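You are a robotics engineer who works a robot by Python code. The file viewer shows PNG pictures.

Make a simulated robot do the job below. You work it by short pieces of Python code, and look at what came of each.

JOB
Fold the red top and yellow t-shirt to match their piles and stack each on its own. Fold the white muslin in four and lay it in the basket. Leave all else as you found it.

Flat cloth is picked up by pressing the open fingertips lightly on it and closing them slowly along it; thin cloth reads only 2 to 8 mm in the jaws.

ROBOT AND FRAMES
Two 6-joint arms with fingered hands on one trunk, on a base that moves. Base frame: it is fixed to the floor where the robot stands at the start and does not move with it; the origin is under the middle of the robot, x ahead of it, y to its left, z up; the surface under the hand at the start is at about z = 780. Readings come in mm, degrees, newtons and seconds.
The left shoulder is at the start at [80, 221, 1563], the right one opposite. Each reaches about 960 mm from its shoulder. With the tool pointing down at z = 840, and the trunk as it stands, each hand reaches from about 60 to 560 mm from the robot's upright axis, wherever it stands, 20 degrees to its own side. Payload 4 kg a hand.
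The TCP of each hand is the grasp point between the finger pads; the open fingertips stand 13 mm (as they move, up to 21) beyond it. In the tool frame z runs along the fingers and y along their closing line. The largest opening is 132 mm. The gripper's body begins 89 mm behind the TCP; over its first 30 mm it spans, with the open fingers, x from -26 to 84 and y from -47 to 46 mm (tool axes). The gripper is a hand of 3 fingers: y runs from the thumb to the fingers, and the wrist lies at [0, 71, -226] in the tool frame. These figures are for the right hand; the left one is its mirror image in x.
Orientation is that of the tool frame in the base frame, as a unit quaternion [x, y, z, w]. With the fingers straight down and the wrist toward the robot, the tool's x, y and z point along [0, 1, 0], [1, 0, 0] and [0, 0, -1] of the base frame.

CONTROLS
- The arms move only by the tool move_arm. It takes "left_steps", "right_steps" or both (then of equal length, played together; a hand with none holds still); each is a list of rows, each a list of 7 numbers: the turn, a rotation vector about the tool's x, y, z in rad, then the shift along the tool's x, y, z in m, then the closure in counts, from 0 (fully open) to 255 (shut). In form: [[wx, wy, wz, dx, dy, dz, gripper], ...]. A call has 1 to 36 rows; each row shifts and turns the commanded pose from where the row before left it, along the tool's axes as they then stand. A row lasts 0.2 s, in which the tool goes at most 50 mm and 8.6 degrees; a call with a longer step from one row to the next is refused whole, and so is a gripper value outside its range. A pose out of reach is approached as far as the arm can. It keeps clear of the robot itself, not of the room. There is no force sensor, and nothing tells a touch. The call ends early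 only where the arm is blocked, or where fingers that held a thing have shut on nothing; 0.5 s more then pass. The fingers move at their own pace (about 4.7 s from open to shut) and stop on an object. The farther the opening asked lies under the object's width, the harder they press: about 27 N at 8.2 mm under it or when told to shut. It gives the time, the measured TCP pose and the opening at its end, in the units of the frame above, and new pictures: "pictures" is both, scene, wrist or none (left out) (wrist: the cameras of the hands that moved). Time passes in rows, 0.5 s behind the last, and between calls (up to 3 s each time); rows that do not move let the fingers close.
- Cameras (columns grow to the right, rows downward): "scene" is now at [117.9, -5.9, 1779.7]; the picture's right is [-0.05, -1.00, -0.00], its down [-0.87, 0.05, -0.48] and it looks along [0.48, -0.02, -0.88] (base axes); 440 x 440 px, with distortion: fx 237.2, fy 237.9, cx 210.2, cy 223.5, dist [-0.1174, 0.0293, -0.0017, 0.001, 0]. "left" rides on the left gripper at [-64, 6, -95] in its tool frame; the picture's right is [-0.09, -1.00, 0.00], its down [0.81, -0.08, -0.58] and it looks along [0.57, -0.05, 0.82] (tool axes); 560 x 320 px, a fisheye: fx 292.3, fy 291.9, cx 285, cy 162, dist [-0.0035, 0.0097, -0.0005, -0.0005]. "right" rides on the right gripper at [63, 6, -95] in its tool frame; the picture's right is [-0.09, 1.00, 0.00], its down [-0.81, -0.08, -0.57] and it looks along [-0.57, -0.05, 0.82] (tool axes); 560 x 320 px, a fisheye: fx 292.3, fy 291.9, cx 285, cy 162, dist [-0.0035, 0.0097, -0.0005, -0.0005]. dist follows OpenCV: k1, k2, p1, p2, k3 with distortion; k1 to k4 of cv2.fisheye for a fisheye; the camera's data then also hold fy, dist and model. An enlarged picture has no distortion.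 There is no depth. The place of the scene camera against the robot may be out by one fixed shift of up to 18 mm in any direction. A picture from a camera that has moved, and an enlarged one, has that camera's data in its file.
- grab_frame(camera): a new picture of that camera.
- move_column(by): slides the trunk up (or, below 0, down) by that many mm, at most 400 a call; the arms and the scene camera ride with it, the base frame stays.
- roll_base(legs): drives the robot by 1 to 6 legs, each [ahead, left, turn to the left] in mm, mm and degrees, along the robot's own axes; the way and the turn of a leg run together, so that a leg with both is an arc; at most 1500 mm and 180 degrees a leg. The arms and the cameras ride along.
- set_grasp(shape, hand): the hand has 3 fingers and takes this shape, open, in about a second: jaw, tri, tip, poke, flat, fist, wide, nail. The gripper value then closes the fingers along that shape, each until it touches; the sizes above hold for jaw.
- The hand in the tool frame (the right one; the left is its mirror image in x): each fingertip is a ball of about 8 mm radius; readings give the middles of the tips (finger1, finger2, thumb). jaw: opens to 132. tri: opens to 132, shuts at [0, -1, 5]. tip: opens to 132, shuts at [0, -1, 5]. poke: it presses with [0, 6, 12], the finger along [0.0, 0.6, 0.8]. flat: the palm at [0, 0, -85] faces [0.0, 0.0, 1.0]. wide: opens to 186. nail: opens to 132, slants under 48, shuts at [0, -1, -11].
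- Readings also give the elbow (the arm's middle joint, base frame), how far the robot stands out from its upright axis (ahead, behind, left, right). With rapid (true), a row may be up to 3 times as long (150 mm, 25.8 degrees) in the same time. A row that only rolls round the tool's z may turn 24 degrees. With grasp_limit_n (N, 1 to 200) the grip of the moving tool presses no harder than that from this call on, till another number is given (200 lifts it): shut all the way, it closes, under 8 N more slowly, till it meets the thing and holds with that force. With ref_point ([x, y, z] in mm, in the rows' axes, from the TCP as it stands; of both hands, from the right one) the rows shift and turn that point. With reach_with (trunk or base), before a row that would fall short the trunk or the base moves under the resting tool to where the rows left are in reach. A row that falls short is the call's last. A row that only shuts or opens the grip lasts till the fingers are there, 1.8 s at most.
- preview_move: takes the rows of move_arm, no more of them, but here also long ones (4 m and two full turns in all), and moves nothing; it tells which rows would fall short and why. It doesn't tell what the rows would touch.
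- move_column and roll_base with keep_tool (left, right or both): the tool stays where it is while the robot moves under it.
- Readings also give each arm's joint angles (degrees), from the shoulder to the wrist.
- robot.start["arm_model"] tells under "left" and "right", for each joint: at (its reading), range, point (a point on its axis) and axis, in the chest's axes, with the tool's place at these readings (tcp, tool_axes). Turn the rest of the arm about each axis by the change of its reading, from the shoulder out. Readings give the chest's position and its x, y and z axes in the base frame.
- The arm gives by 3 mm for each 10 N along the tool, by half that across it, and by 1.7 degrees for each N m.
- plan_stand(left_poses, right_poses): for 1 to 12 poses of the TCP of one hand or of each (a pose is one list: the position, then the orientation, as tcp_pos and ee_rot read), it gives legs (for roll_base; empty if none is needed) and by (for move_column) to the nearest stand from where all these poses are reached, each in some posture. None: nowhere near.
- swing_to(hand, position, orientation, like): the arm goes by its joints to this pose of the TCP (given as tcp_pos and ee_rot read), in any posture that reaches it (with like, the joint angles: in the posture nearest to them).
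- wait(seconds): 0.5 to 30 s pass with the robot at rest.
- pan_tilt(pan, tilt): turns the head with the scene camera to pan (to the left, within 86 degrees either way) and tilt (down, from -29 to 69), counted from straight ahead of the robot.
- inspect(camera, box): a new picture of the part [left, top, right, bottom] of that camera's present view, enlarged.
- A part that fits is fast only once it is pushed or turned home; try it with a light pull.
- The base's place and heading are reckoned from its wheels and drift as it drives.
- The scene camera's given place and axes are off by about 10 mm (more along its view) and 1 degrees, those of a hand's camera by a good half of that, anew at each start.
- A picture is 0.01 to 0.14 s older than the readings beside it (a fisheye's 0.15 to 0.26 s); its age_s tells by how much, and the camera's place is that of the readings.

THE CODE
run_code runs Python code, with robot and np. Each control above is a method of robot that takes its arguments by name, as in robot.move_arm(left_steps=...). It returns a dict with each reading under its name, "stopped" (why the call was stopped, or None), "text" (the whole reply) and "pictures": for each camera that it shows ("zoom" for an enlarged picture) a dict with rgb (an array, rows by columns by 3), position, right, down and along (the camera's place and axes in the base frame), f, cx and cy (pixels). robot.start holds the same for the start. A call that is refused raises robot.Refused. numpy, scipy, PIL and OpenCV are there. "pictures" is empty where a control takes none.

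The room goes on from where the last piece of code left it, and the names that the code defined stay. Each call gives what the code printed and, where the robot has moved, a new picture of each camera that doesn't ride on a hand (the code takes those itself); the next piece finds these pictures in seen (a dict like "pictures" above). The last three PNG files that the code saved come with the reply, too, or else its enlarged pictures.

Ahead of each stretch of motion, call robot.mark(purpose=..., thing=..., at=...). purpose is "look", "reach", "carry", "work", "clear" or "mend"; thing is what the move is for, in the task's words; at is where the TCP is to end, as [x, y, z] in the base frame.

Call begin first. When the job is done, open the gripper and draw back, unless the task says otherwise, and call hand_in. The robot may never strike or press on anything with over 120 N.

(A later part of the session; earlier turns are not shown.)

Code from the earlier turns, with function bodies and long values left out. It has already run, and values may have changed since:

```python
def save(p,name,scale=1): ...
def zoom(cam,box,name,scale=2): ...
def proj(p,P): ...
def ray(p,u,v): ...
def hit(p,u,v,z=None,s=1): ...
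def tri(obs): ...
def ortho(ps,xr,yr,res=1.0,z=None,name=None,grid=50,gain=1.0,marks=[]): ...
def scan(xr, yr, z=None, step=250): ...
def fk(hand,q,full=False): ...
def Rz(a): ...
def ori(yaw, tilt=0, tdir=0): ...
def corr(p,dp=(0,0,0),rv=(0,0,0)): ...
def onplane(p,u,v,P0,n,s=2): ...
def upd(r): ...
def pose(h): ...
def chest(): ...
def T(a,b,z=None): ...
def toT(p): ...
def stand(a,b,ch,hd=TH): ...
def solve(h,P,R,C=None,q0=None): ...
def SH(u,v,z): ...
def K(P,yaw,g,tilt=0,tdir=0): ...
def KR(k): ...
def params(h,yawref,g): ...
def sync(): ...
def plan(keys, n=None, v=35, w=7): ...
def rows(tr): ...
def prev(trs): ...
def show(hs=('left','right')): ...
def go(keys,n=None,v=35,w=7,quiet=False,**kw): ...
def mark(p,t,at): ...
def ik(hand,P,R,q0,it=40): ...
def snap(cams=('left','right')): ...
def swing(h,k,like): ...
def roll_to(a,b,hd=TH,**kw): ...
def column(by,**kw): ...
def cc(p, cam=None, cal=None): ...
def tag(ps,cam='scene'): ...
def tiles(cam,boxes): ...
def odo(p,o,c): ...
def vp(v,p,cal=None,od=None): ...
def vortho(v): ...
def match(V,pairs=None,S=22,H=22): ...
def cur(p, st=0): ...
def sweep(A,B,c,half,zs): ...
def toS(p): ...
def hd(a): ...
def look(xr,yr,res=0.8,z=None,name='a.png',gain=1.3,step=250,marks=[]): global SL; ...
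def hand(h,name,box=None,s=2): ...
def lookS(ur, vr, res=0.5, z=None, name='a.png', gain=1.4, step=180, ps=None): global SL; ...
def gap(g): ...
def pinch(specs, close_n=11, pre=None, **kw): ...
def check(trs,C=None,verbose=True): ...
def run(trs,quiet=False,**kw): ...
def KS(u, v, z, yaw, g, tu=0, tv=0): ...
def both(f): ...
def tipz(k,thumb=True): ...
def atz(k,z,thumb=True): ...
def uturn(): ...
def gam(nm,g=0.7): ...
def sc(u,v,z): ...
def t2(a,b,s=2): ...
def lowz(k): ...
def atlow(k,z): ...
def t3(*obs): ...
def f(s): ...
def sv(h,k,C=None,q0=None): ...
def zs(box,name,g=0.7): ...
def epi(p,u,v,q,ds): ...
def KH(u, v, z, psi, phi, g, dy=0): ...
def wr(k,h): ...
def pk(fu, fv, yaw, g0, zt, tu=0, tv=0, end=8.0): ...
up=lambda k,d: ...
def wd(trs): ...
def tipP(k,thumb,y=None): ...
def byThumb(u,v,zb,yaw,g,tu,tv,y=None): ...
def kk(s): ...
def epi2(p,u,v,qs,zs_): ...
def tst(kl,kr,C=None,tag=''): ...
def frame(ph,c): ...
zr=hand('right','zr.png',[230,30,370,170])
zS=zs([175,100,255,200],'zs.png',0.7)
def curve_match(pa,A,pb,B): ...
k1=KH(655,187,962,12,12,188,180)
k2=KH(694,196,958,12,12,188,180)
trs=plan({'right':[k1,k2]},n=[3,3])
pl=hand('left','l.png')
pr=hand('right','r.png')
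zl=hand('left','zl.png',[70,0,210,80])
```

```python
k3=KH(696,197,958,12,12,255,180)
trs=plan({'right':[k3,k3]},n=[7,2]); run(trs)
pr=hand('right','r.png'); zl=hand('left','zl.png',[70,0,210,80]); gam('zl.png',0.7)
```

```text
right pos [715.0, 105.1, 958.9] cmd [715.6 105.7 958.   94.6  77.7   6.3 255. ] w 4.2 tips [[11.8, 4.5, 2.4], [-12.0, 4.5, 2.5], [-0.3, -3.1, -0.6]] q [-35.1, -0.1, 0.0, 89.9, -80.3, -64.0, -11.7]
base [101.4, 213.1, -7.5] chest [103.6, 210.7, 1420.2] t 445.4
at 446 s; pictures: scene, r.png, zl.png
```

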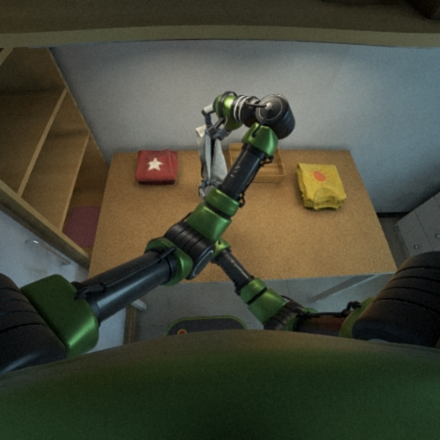

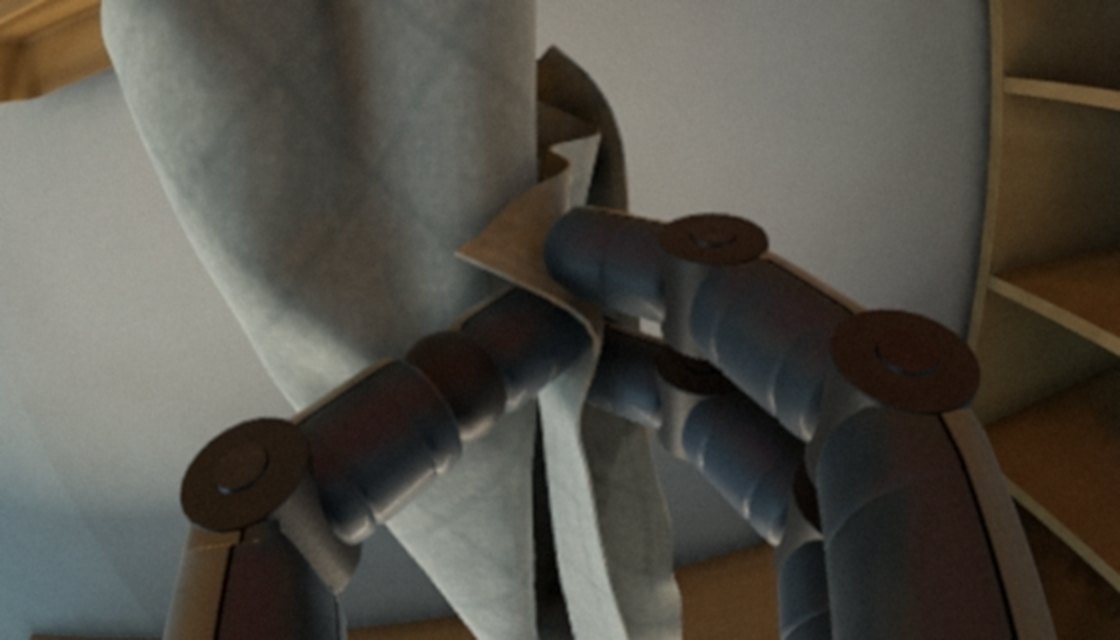

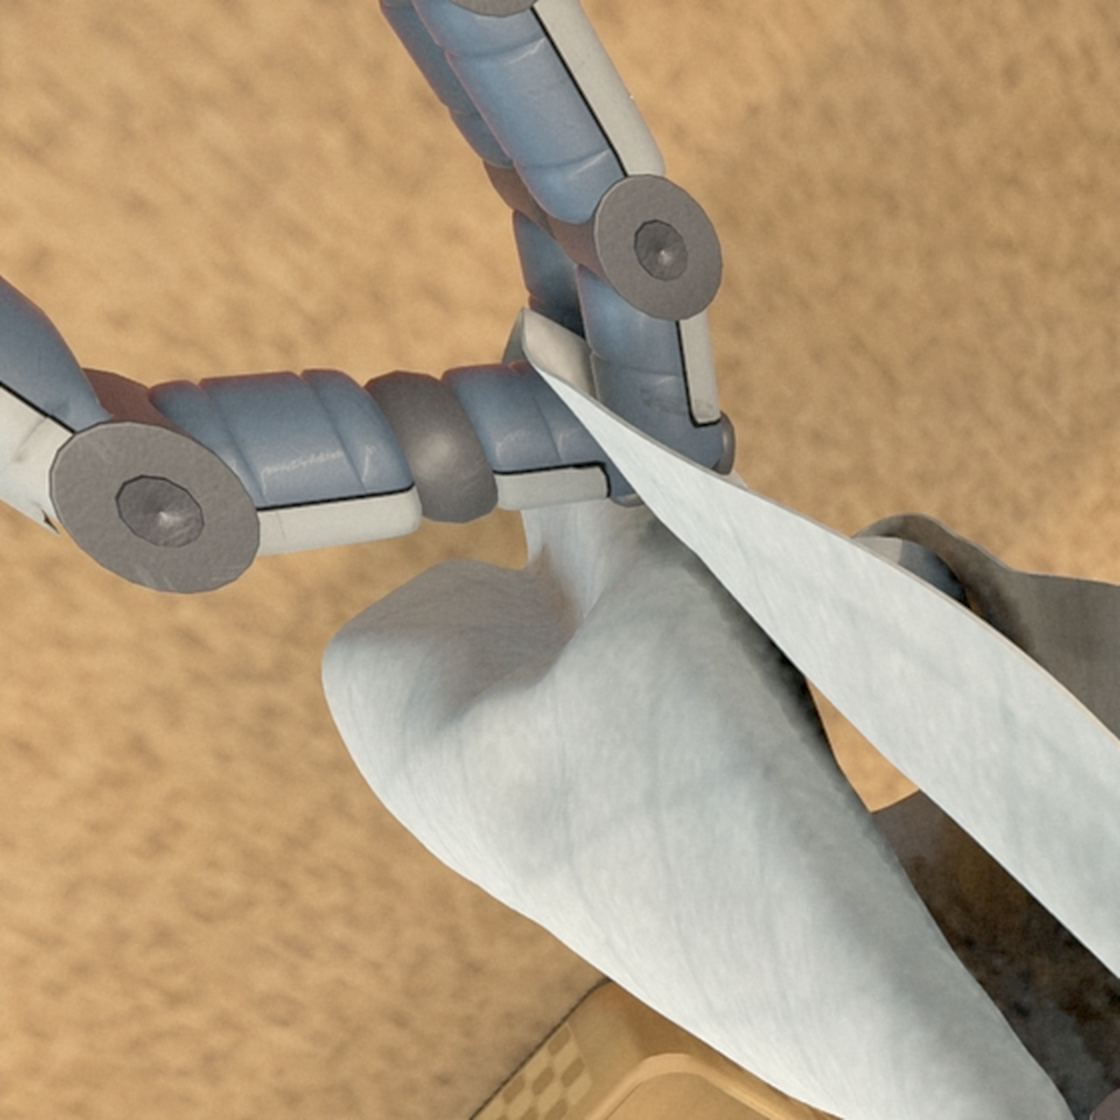

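```python
c,e,n=frame(-38,(590,272)); hs=108
L=c+hs*e-35*n; R=c-hs*e-35*n; print(L,R)
KL=[KS(692,262,1170,-128,255,30,14),KS(656,326,1132,-124,255,33,3),KS(*L,1080,-118,255,34,-8)]
KRr=[KS(600,186,996,112,255,62,14),KS(532,184,1042,125,255,46,12),KS(*R,1080,138,255,34,10)]
trs=plan({'left':KL,'right':KRr},n=[6,6,6]); print(check(trs),wd(trs),np.round(np.linalg.norm(trs['left'][:,:3]-trs['right'][:,:3],axis=1)))
r=robot.preview_move(**{h+'_steps':rows(t) for h,t in trs.items()}); print(r['text'])
for s,z,kl,kr in((60,980,(-105,30,-12),(145,32,8)),(175,882,(-98,25,-20),(155,32,3)),(90,890,(-88,18,-25),(165,32,3)),(18,800,(-80,8,-30),(175,35,3))):
    tst(KS(*(c+hs*e+s*n),z,kl[0],255,*kl[1:]),KS(*(c-hs*e+s*n),z,kr[0],255,*kr[1:]),None,str((s,z)))
```

```text
[628.91106296 378.65331303] [495.92818429 208.44299025]
left 18 rows; min [ -41.    4.   83.  -77.  -96. -120.] max [ -17.   41.  129.  -41.  -89. -104.] maxstep 4.0 bad []
right 18 rows; min [ -51.  -13.   89.  -80.  -95. -101.] max [-35.   0. 138. -60. -64. -12.] maxstep 6.0 bad []
True [374. 364. 351. 337. 322. 307. 293. 279. 263. 247. 232. 219. 210. 202. 196. 192. 191. 192. 194.] [223. 219. 215. 212. 211. 211. 211. 210. 209. 208. 208. 208. 209. 210. 210. 211. 212. 214. 216.]
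every row is in reach
left fingertips at the last pose, as now bent (base frame): [[664.0, 300.0, 1072.0], [678.0, 282.0, 1083.0], [672.0, 297.0, 1082.0]]
right fingertips at the last pose, as now bent (base frame): [[509.0, 140.0, 1070.0], [524.0, 155.0, 1082.0], [520.0, 140.0, 1081.0]]
(60, 980) l q[-19, 13, 102, -39, -87, -82] e0.1 w[572.0, 297.0],1176 | r q[-32, -11, 124, -49, -68, -103] e0.1 w[400.0, 163.0],1144 220
(175, 882) l q[-19, 31, 61, -30, -74, -65] e0.0 w[687.0, 257.0],1093 | r q[-16, -5, 101, -48, -40, -111] e0.0 w[487.0, 99.0],1041 260
(90, 890) l q[-13, 22, 79, -18, -89, -71] e0.0 w[657.0, 331.0],1114 | r q[-27, -13, 109, -53, -43, -111] e0.0 w[416.0, 140.0],1046 316
(18, 800) l q[-5, 20, 68, -9, -88, -74] e0.0 w[650.0, 398.0],1030 | r q[-40, -16, 94, -80, -41, -84] e0.0 w[350.0, 172.0],945 386
at 446 s; pictures: scene
```

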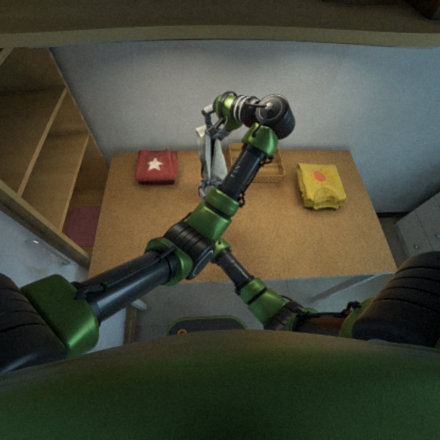

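```python
mark('work','white muslin',KL[-1]); run(trs)
robot.wait(seconds=1.0)
pl=hand('left','l.png'); pr=hand('right','r.png'); zS=zs([110,100,290,280],'zs.png',0.7)
```

```text
left pos [671.0, 295.6, 1080.2] cmd [ 672.4  294.5 1080.  -125.4   32.7  -12.3  255. ] w 3.8 tips [[-12.1, 0.8, 1.3], [12.8, 6.6, 4.1], [-0.2, -2.3, -0.6]] q [-17.2, 2.9, 0.0, 130.5, -41.2, -88.6, -104.5]
right pos [518.6, 144.6, 1080.4] cmd [ 518.6  142.8 1080.   130.6   35.     5.5  255. ] w 3.4 tips [[12.2, 3.7, 1.8], [-12.0, 4.5, 2.5], [-0.3, -3.1, -0.6]] q [-52.3, -6.3, 0.0, 138.0, -60.3, -95.0, -100.7]
base [101.4, 213.1, -7.5] chest [102.6, 211.9, 1420.2] t 450.4
at 452 s; pictures: scene, l.png, r.png, zs.png
```

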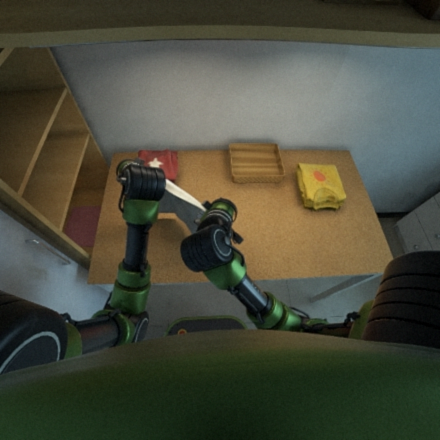

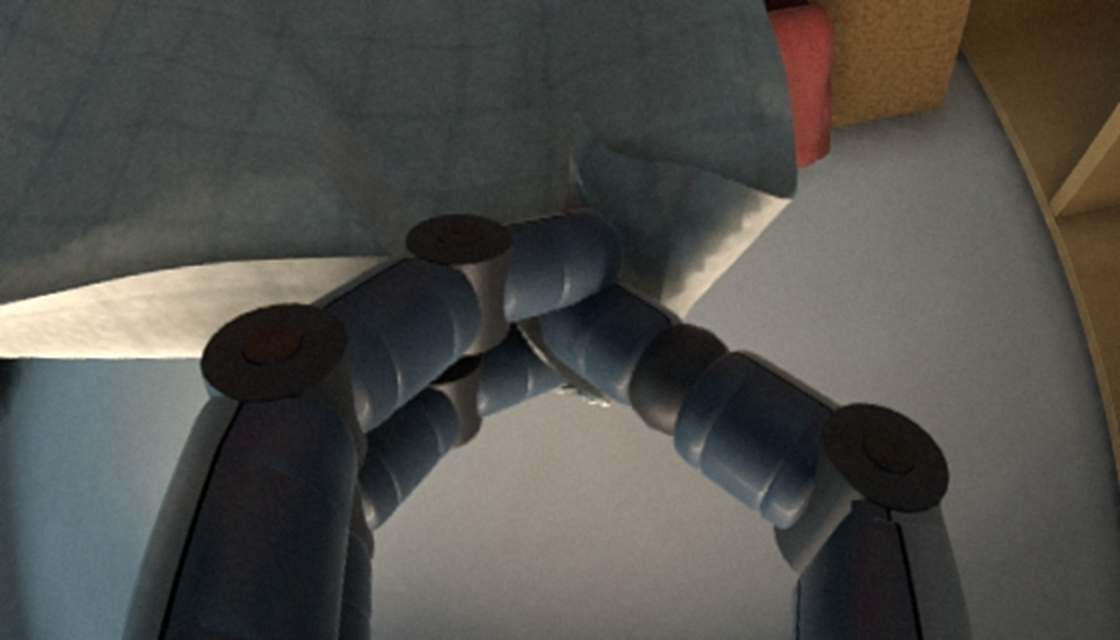

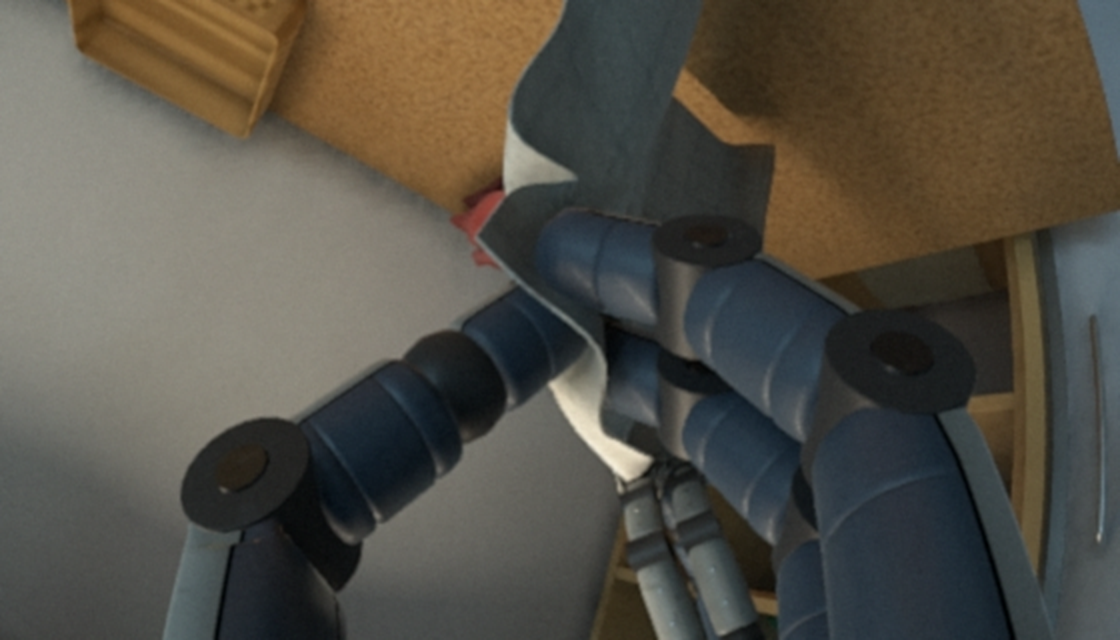

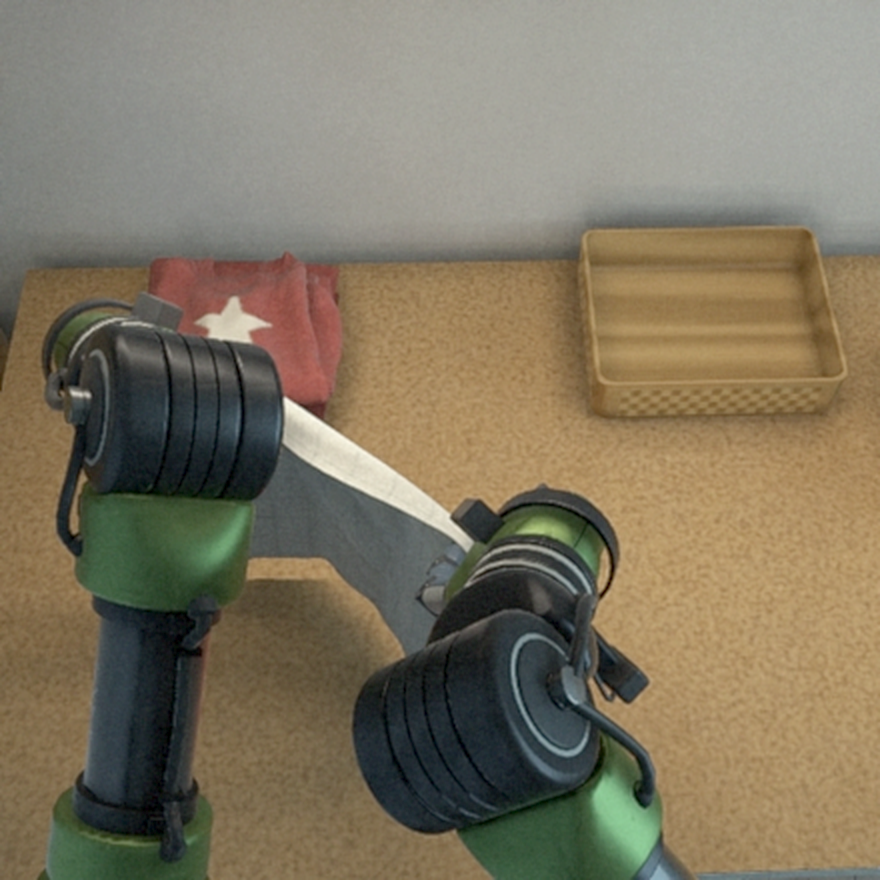

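```python
zS2=zs([150,165,230,245],'zs.png',0.6)
zl=hand('left','zl.png',[0,60,240,220]); gam('zl.png',0.6)
zr=hand('right','zr.png',[220,110,380,270]); gam('zr.png',0.6)
def sn(X):
    p=toS(X)-c; return np.round([p@e,p@n,X[2]]).tolist()
def cm(pa,A,pb,B):
    B=np.array(B,float); Bd=np.concatenate([np.linspace(B[i],B[i+1],40) for i in range(len(B)-1)])
    for a in A:
        o=[]
        for b in Bd:
            X,er=tri([(pa,a[0]/2,a[1]/2),(pb,b[0]/2,b[1]/2)]); o.append((er[0],X,b))
        er,X,b=min(o,key=lambda t:t[0]); print(a,np.round(b),'e,n,z',sn(X),er)
print('far bdry'); cm(pl,[(0,358),(100,358),(190,358)],zS,[(283,397),(370,458),(455,520)])
print('near bdry'); cm(pl,[(0,302),(100,283),(200,265),(300,257),(380,257)],zS,[(283,440),(330,478),(400,508),(465,550)])
print('lower'); cm(pr,[(730,145),(700,120),(672,98)],zS,[(255,558),(325,558),(375,605),(410,655)])
for k in (pl,pr,zS): print(sn(k['position']))
print(sn(pose('left')[0]),sn(pose('right')[0]))
```

```text
far bdry
(0, 358) [372. 460.] e,n,z [-16.0, -23.0, 1086.0] 0.1
(100, 358) [343. 439.] e,n,z [10.0, -20.0, 1084.0] 0.1
(190, 358) [319. 422.] e,n,z [31.0, -19.0, 1084.0] 0.3
near bdry
(0, 302) [328. 476.] e,n,z [1.0, -47.0, 1083.0] 0.0
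(100, 283) [310. 461.] e,n,z [20.0, -43.0, 1078.0] 0.1
(200, 265) [294. 449.] e,n,z [37.0, -38.0, 1072.0] 0.1
(300, 257) [283. 440.] e,n,z [54.0, -32.0, 1066.0] 2.1
(380, 257) [283. 440.] e,n,z [65.0, -25.0, 1058.0] 7.8
lower
(730, 145) [358. 589.] e,n,z [-11.0, -50.0, 954.0] 0.1
(700, 120) [286. 558.] e,n,z [115.0, -13.0, 822.0] 0.0
(672, 98) [325. 558.] e,n,z [81.0, 2.0, 834.0] 0.1
[72.0, -133.0, 1118.0]
[-197.0, -70.0, 1118.0]
[-301.0, -313.0, 1652.0]
[108.0, -37.0, 1080.0] [-107.0, -36.0, 1080.0]
at 452 s; pictures: zs.png, zl.png, zr.png
```

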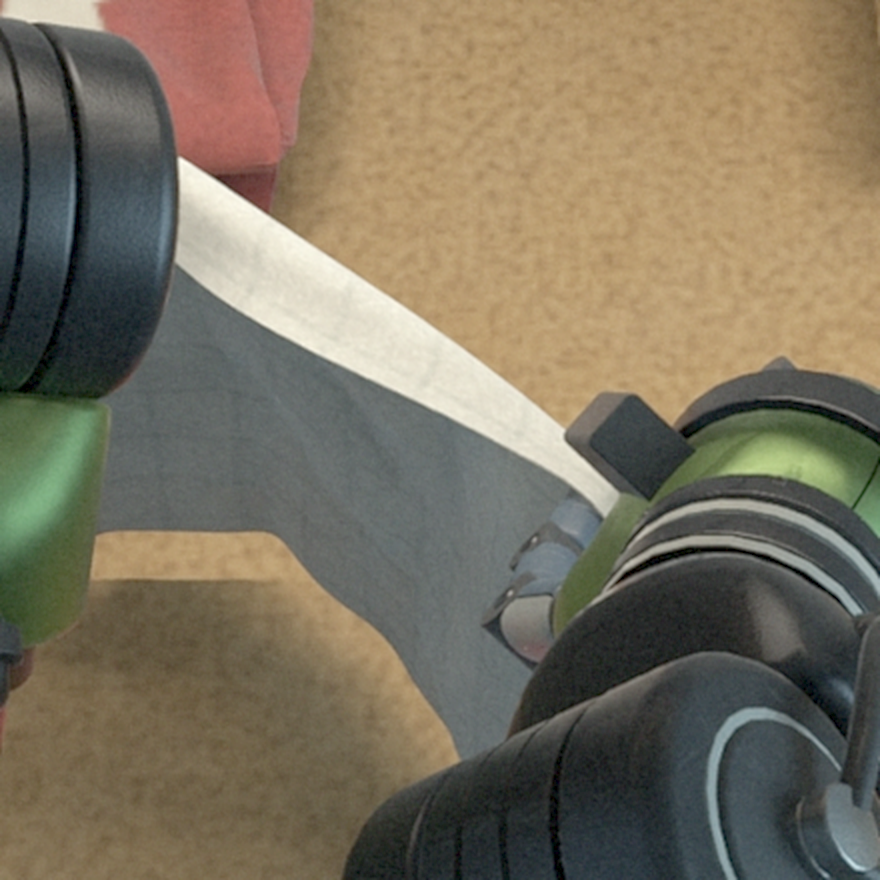

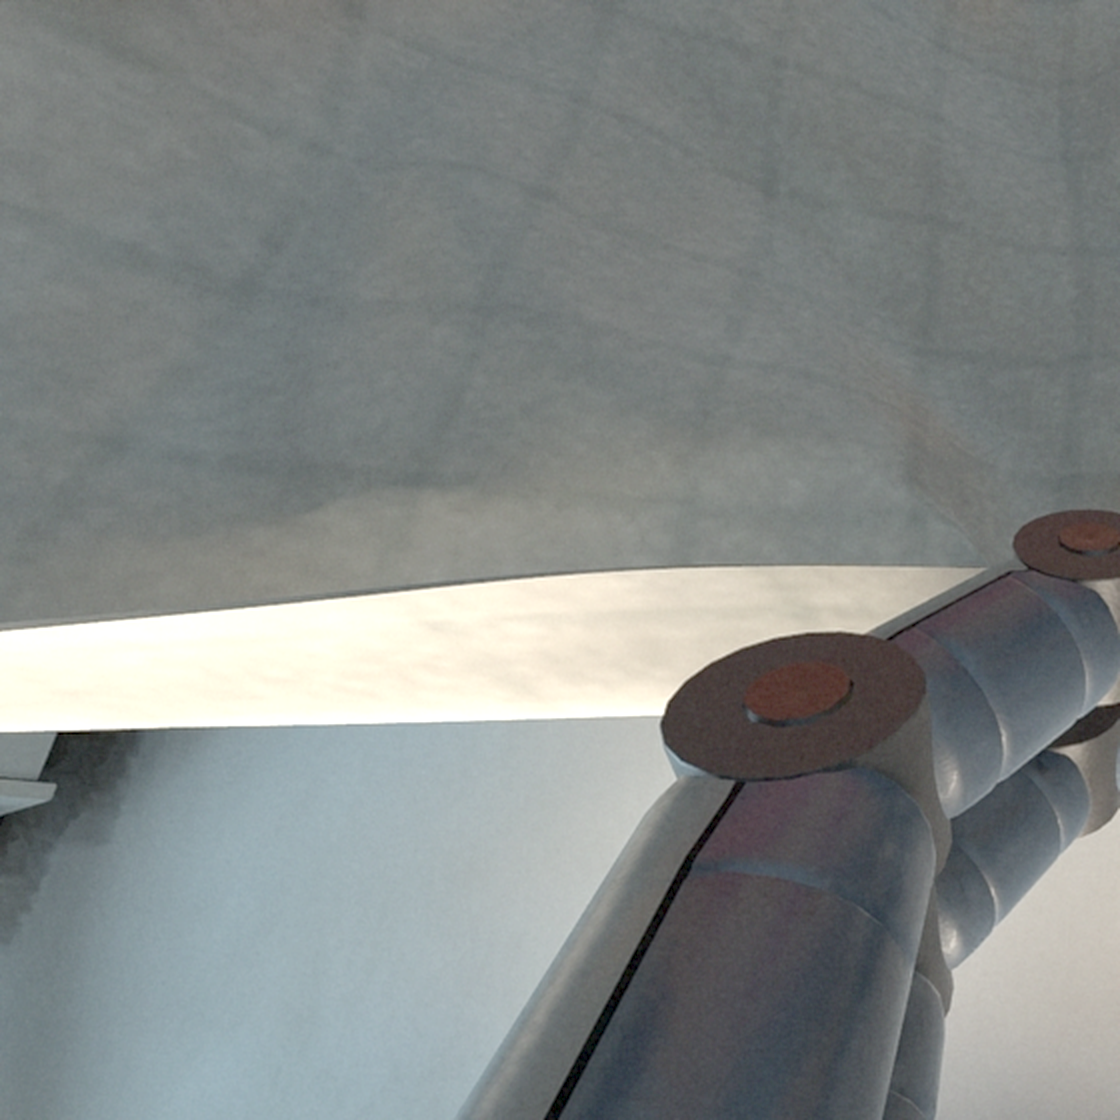

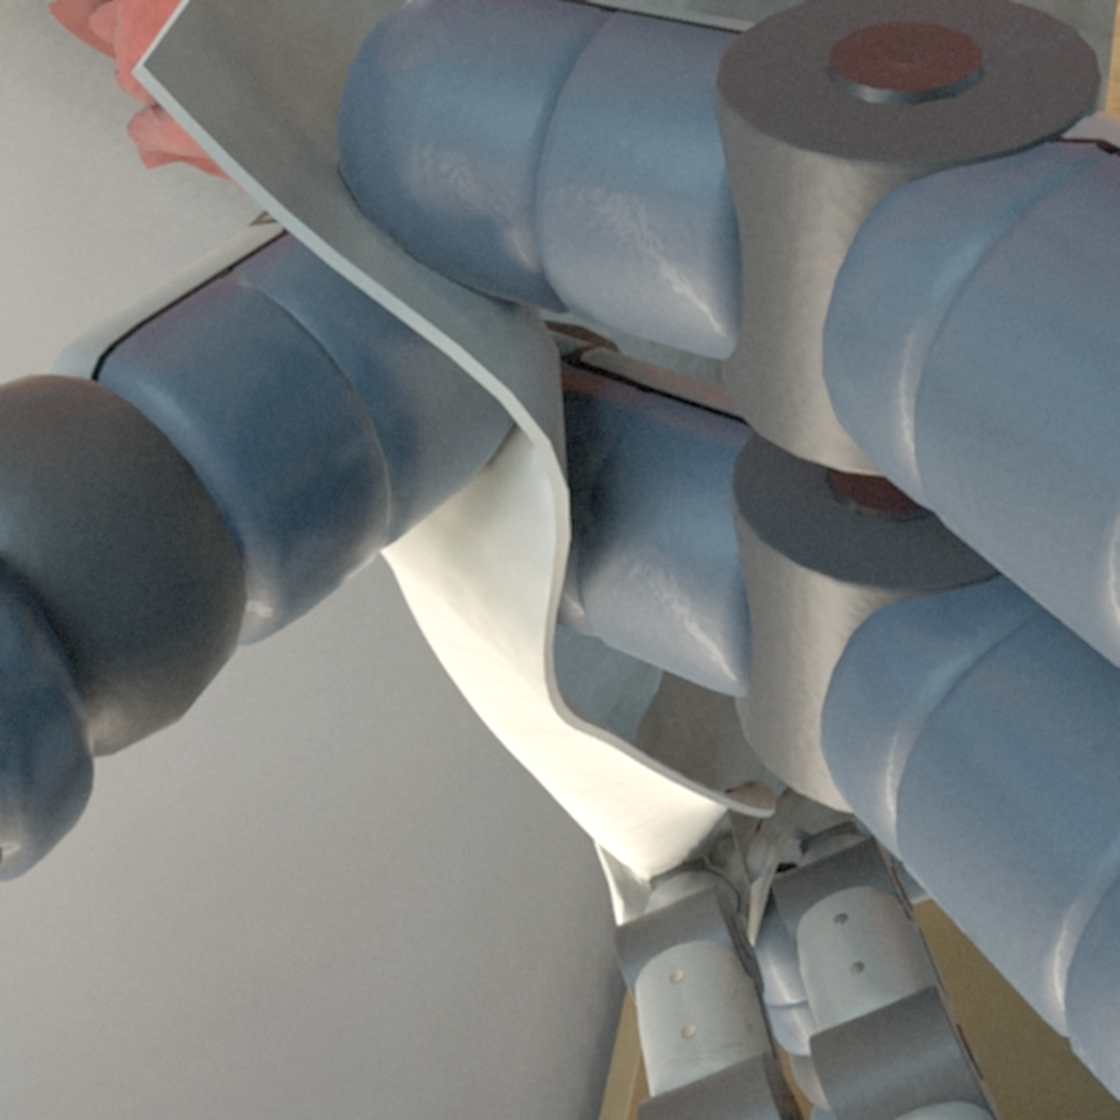

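```python
c=np.array([566.,290.])
def KD(s,z,kl,kr,hs=108,dz=0):
    return KS(*(c+hs*e+s*n),z+dz,kl[0],255,*kl[1:]),KS(*(c-hs*e+s*n),z,kr[0],255,*kr[1:])
ks=[KD(110,1088,(-112,34,-8),(138,34,8)),KD(205,1072,(-108,34,-8),(138,34,8)),KD(188,1030,(-106,33,-9),(138,33,8),dz=-5),KD(135,985,(-104,31,-10),(138,32,8),dz=-8),
    KD(70,945,(-102,29,-11),(138,31,8),dz=-8),KD(5,912,(-100,27,-12),(138,30,8),dz=-8),KD(-55,892,(-98,25,-12),(138,29,8),dz=-8)]
trs=plan({'left':[k[0] for k in ks],'right':[k[1] for k in ks]},n=[5,5,3,4,4,4,4]); print(check(trs),wd(trs))
mark('work','white muslin',ks[-1][0]); run(trs)
pl=hand('left','l.png'); pr=hand('right','r.png'); zS=zs([120,150,260,290],'zs.png',0.7)
```

```text
left 29 rows; min [ -25.   -6.   86.  -47.  -92. -104.] max [-10.  32. 129. -33. -82. -77.] maxstep 6.0 bad []
right 29 rows; min [ -59.  -14.  113.  -60.  -94. -119.] max [-15.   4. 138. -36. -68. -73.] maxstep 5.0 bad []
True [194. 194. 193. 192. 192. 192. 193. 193. 194. 194. 195. 196. 197. 198. 200. 201. 203. 205. 206. 208. 210. 212. 214. 216. 218. 219. 221. 222. 224. 225.]
left pos [635.8, 330.6, 884.6] cmd [ 636.9  329.7  884.  -105.4   23.2  -15.1  255. ] w 3.6 tips [[-12.1, 0.8, 1.3], [12.8, 6.6, 4.1], [-0.2, -2.3, -0.6]] q [-9.9, -7.1, 0.0, 111.9, -32.7, -81.8, -80.8]
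right pos [483.8, 179.9, 892.4] cmd [483.1 178.  892.  130.6  29.8   4.2 255. ] w 3.4 tips [[12.2, 3.7, 1.8], [-11.9, 5.6, 4.2], [-0.3, -3.1, -0.6]] q [-60.2, -13.3, 0.0, 113.3, -60.0, -88.8, -73.0]
base [101.4, 213.1, -7.5] chest [101.9, 212.3, 1420.2] t 458.5
at 459 s; pictures: scene, l.png, r.png, zs.png
```

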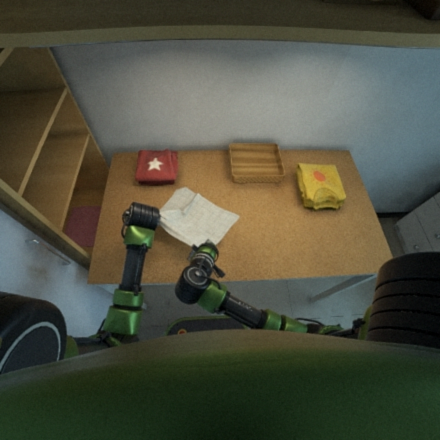

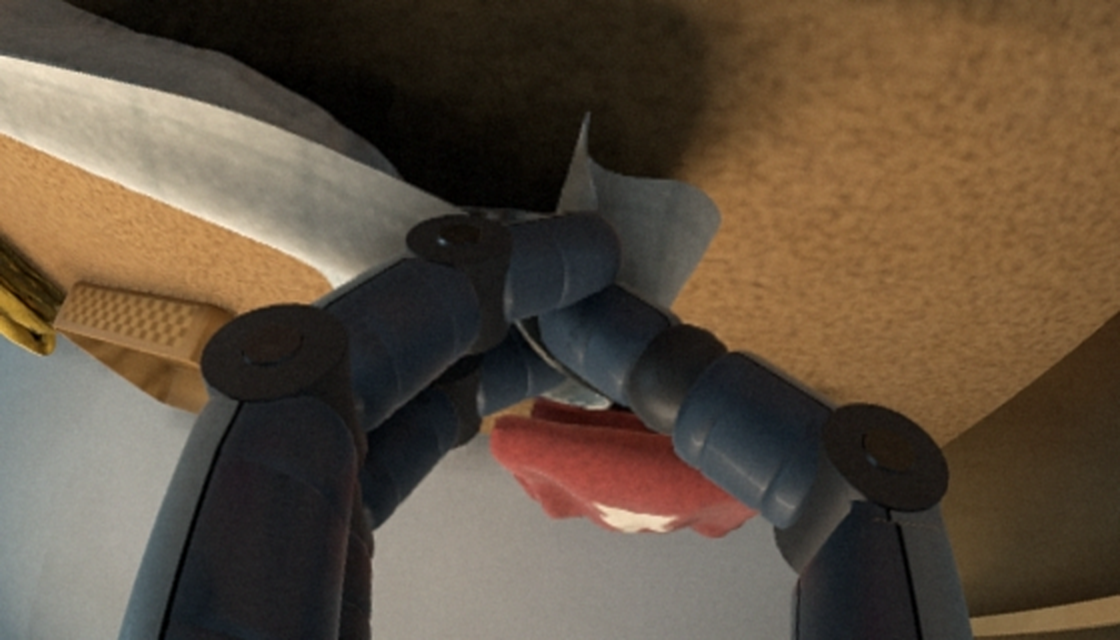

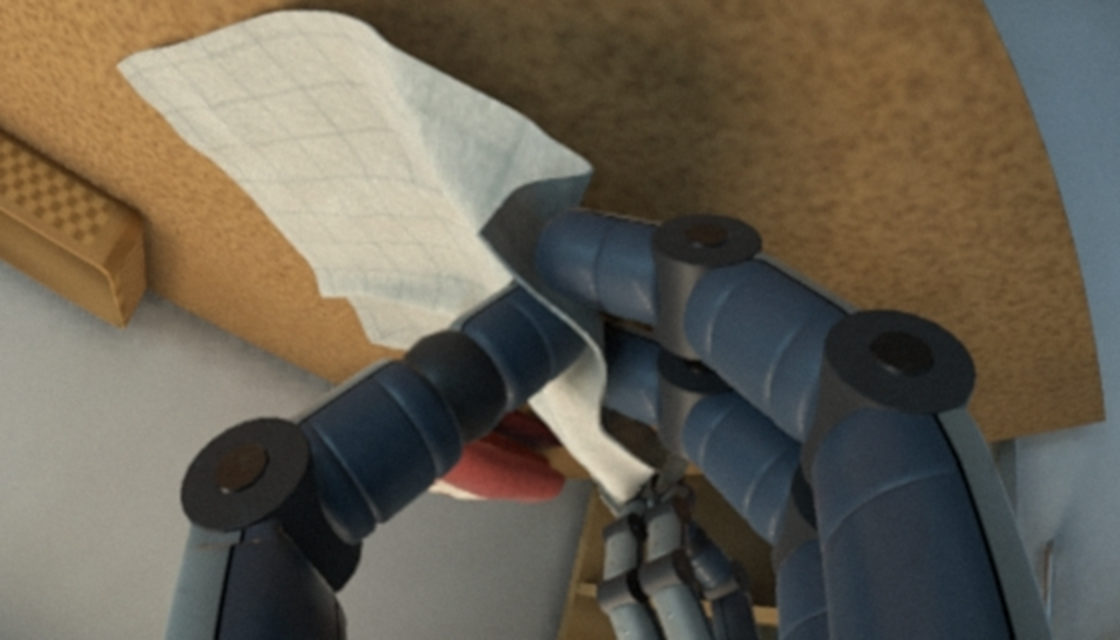

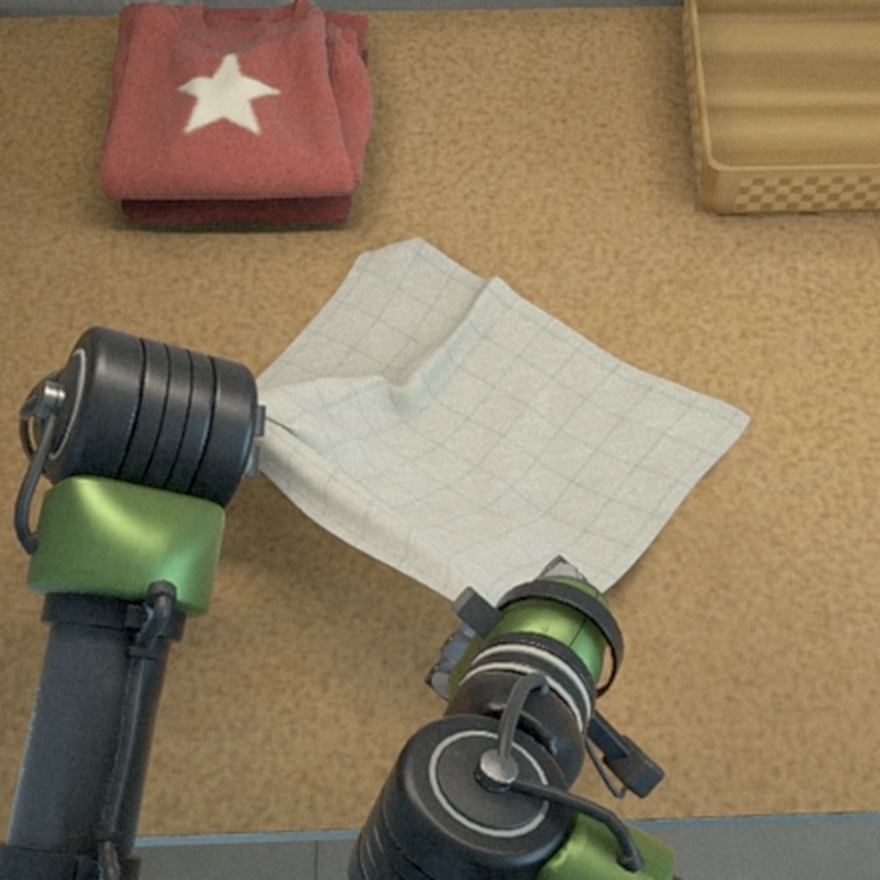

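```python
zS2=zs([150,175,215,240],'zs.png',1.0)
zr=hand('right','zr.png',[120,100,260,200]); gam('zr.png',0.9)
def sn(X):
    p=toS(X)-c; return np.round([p@e,p@n,X[2]]).tolist()
for uv in [(750,419),(700,485),(650,553),(608,594),(620,362),(497,277),(418,237),(360,257),(310,325),(258,378)]:
    print(uv,sn(hit(zS,*uv,783,2)))
for uv in [(117,66),(200,40),(280,10),(210,155),(315,272),(322,296),(348,298),(372,343),(405,350)]:
    print('r',uv,sn(hit(pr,*uv,783,2)))
X,er=tri([(zS,497/2,277/2),(pr,316/2,272/2)]); print(sn(X),er)
X,er=tri([(zS,750/2,419/2),(pr,117/2,66/2)]); print(sn(X),er)
X,er=tri([(zS,418/2,237/2),(pr,372/2,343/2)]); print(sn(X),er)
print(sn(pose('left')[0]),sn(pose('right')[0]))
```

```text
(750, 419) [-127.0, 200.0, 783.0]
(700, 485) [-127.0, 137.0, 783.0]
(650, 553) [-128.0, 75.0, 783.0]
(608, 594) [-122.0, 36.0, 783.0]
(620, 362) [-29.0, 185.0, 783.0]
(497, 277) [84.0, 193.0, 783.0]
(418, 237) [153.0, 188.0, 783.0]
(360, 257) [176.0, 149.0, 783.0]
(310, 325) [167.0, 82.0, 783.0]
(258, 378) [168.0, 28.0, 783.0]
r (117, 66) [-125.0, 202.0, 783.0]
r (200, 40) [-121.0, 130.0, 783.0]
r (280, 10) [-122.0, 78.0, 783.0]
r (210, 155) [-52.0, 188.0, 783.0]
r (315, 272) [67.0, 191.0, 783.0]
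r (322, 296) [100.0, 209.0, 783.0]
r (348, 298) [100.0, 183.0, 783.0]
r (372, 343) [176.0, 207.0, 783.0]
r (405, 350) [181.0, 177.0, 783.0]
[84.0, 201.0, 774.0] [4.7, 4.7]
[-127.0, 198.0, 785.0] [1.4, 1.4]
[145.0, 181.0, 797.0] [0.7, 0.7]
[108.0, -56.0, 885.0] [-106.0, -56.0, 892.0]
at 459 s; pictures: zs.png, zr.png
```

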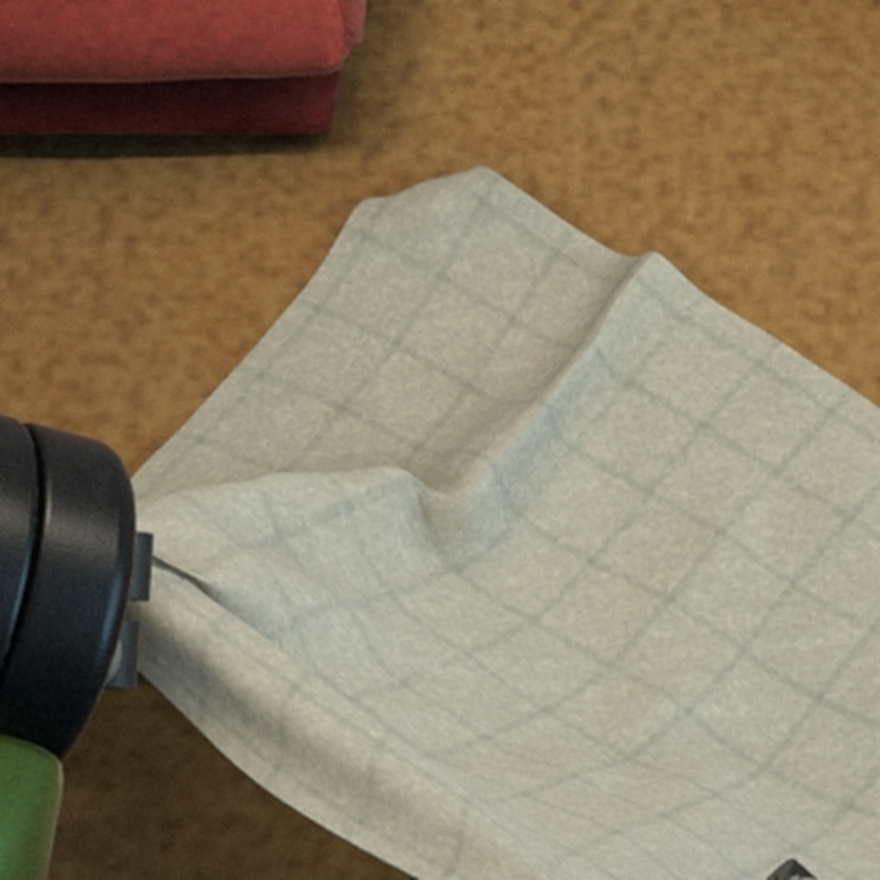

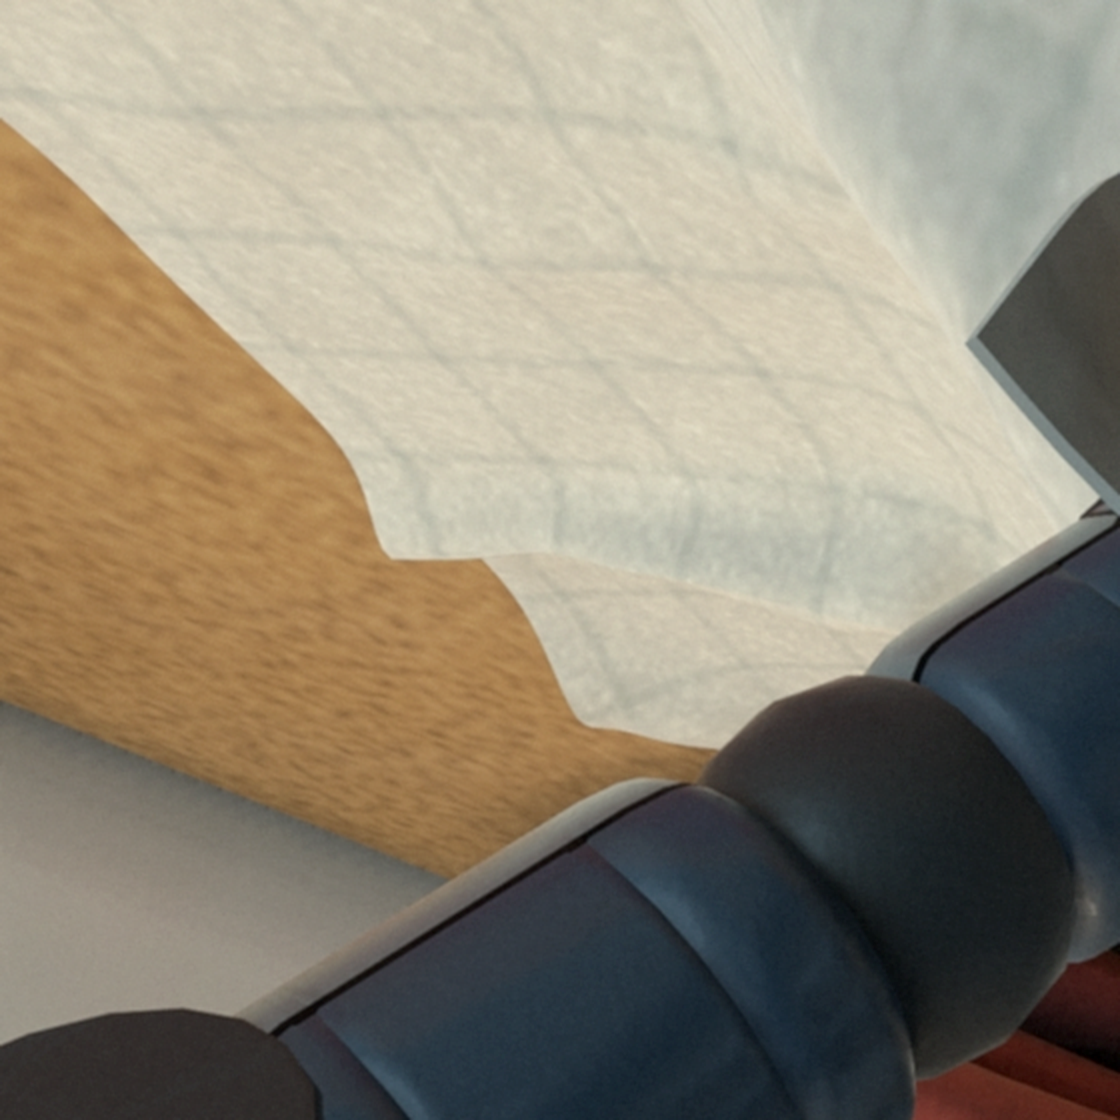

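```python
def KE(eo,s,z,yaw,tu,tv,g=255): return KS(*(c+eo*e+s*n),z,yaw,g,tu,tv)
KL=[KE(102,-85,872,-96,22,-13),KE(96,-118,864,-94,20,-14)]
KRr=[KE(-114,-82,880,136,25,10),KE(-121,-114,872,134,21,12)]
trs=plan({'left':KL,'right':KRr},n=[3,3]); print(check(trs),wd(trs)); tst(KL[-1],KRr[-1])
mark('work','white muslin',KL[-1]); run(trs)
pl=hand('left','l.png'); pr=hand('right','r.png'); zS=zs([120,160,250,290],'zs.png',0.8)
```

```text
left 6 rows; min [-10. -12. 111. -33. -84. -84.] max [ -4.  -6. 115. -28. -82. -80.] maxstep 1.0 bad []
right 6 rows; min [-65. -13. 113. -60. -96. -73.] max [-59. -13. 114. -51. -88. -68.] maxstep 2.0 bad []
True [225. 226. 227. 229. 230. 231. 232.]
 l q[-4, -12, 115, -28, -84, -84] e0.0 w[448.0, 423.0],1085 | r q[-65, -13, 114, -51, -96, -68] e0.1 w[273.0, 271.0],1071 232
left pos [582.5, 367.1, 864.5] cmd [ 584.1  366.1  864.  -101.4   18.   -16.5  255. ] w 3.6 tips [[-12.1, 0.8, 1.3], [12.8, 6.6, 4.1], [-0.2, -2.3, -0.6]] q [-3.8, -13.1, 0.0, 116.0, -27.6, -83.8, -84.5]
right pos [433.3, 213.7, 872.5] cmd [432.4 210.9 872.  126.6  22.4   9.2 255. ] w 3.4 tips [[12.2, 3.7, 1.8], [-11.9, 5.2, 2.9], [-0.3, -3.1, -0.6]] q [-65.9, -13.0, 0.0, 113.5, -51.1, -96.4, -67.5]
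base [101.4, 213.1, -7.5] chest [101.9, 212.3, 1420.2] t 460.5
at 460 s; pictures: scene, l.png, r.png, zs.png
```

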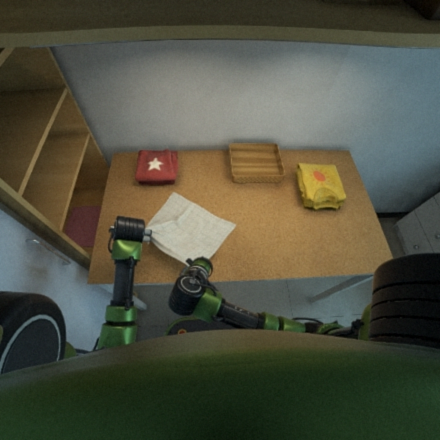

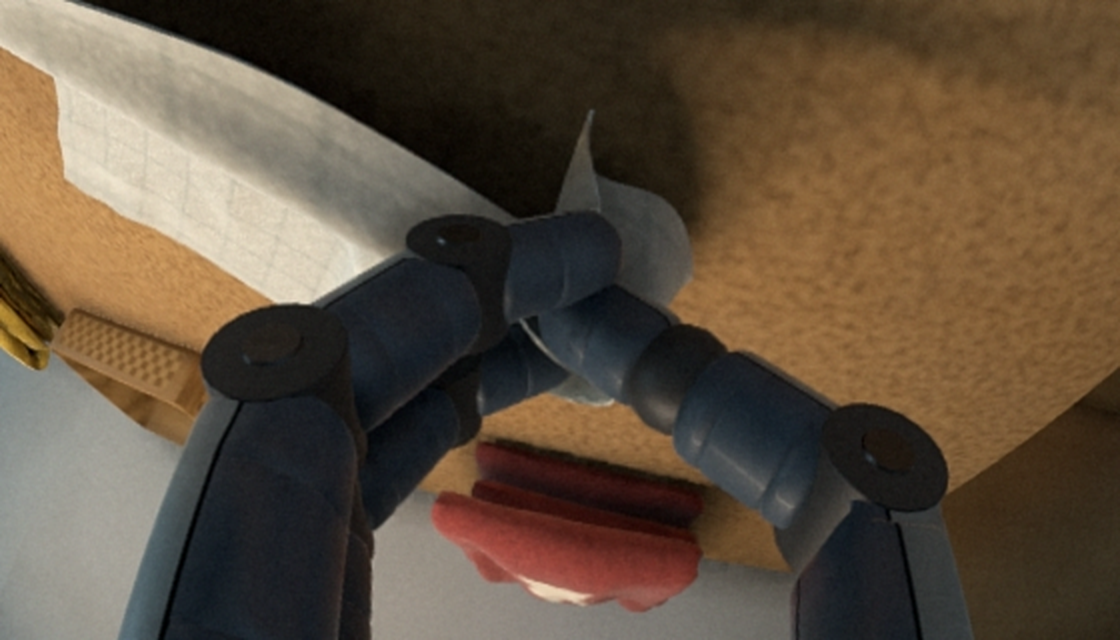

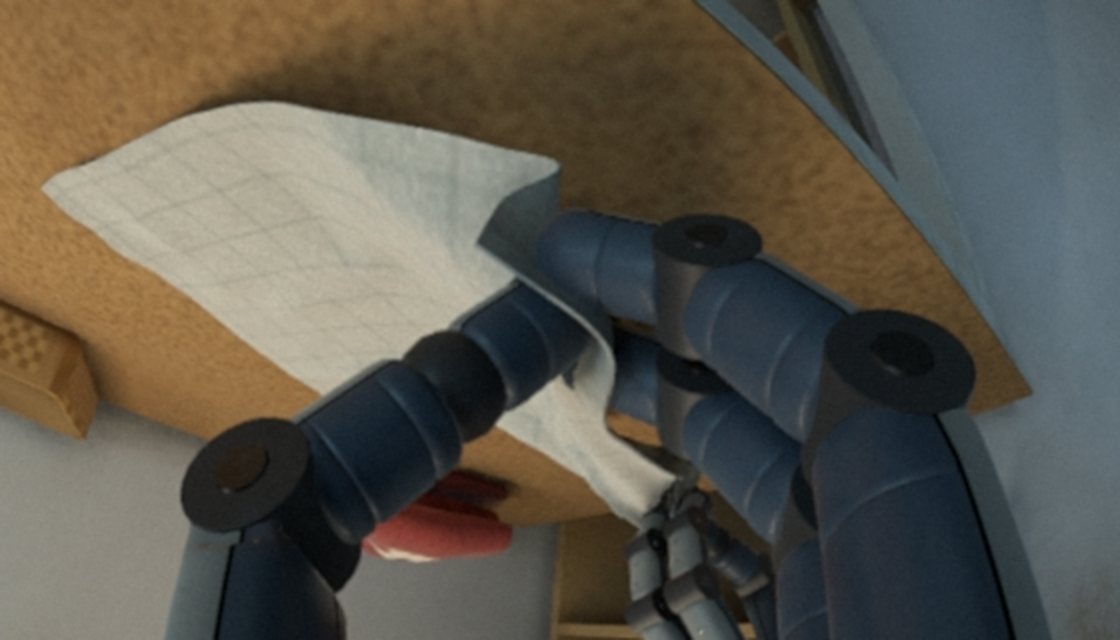

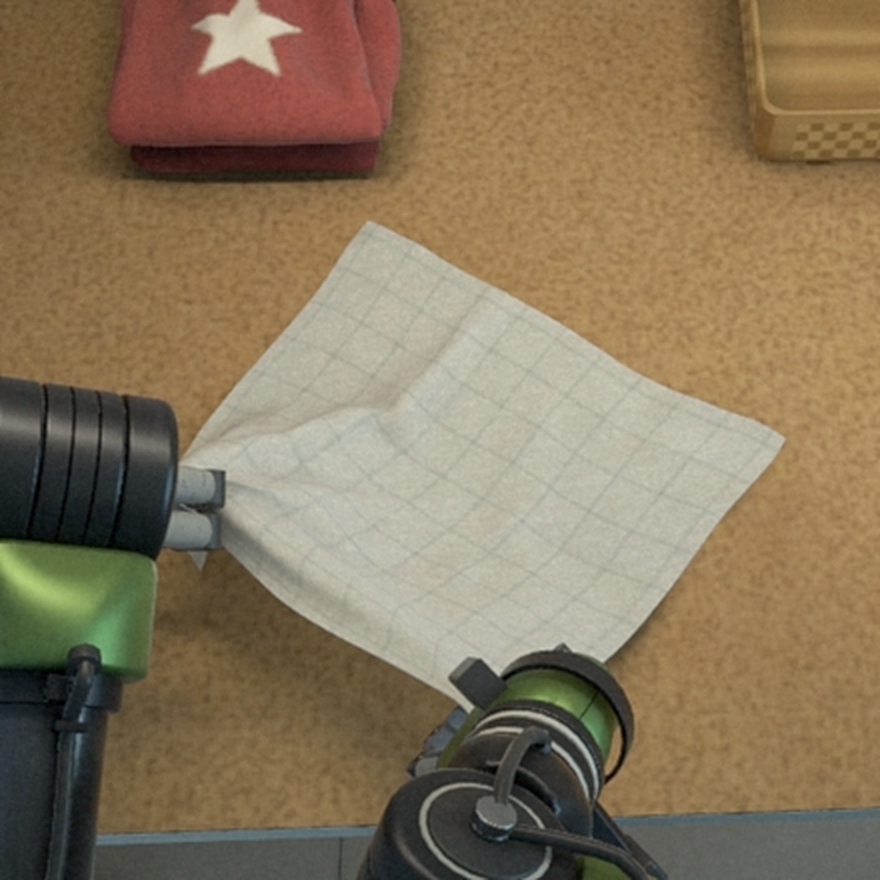

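```python
for uv in [(785,438),(730,503),(670,585),(612,655),(650,378),(510,297),(368,221),(315,300),(250,372),(200,432)]:
    print(uv,sn(hit(zS,*uv,783,2)))
X,er=tri([(zS,785/2,438/2),(pr,42/2,187/2)]); print('C',sn(X),er)
X,er=tri([(zS,785/2,438/2),(pl,65/2,177/2)]); print('C',sn(X),er)
X,er=tri([(zS,202/2,571/2),(pl,592/2,108/2)]); print('A',sn(X),er)
print(sn(pose('left')[0]),sn(pose('right')[0]))
zS2=zs([135,205,205,275],'zs.png',1.0)
zl=hand('left','zl.png',[220,40,380,210]); gam('zl.png',0.55)
```

```text
(785, 438) [-137.0, 157.0, 783.0]
(730, 503) [-133.0, 100.0, 783.0]
(670, 585) [-134.0, 33.0, 783.0]
(612, 655) [-131.0, -22.0, 783.0]
(650, 378) [-44.0, 144.0, 783.0]
(510, 297) [66.0, 140.0, 783.0]
(368, 221) [180.0, 133.0, 783.0]
(315, 300) [168.0, 64.0, 783.0]
(250, 372) [166.0, -2.0, 783.0]
(200, 432) [162.0, -52.0, 783.0]
C [-135.0, 159.0, 778.0] [1.4, 1.4]
C [-138.0, 157.0, 783.0] [0.4, 0.4]
A [80.0, -129.0, 821.0] [0.3, 0.3]
[96.0, -120.0, 864.0] [-118.0, -115.0, 872.0]
at 460 s; pictures: zs.png, zl.png
```

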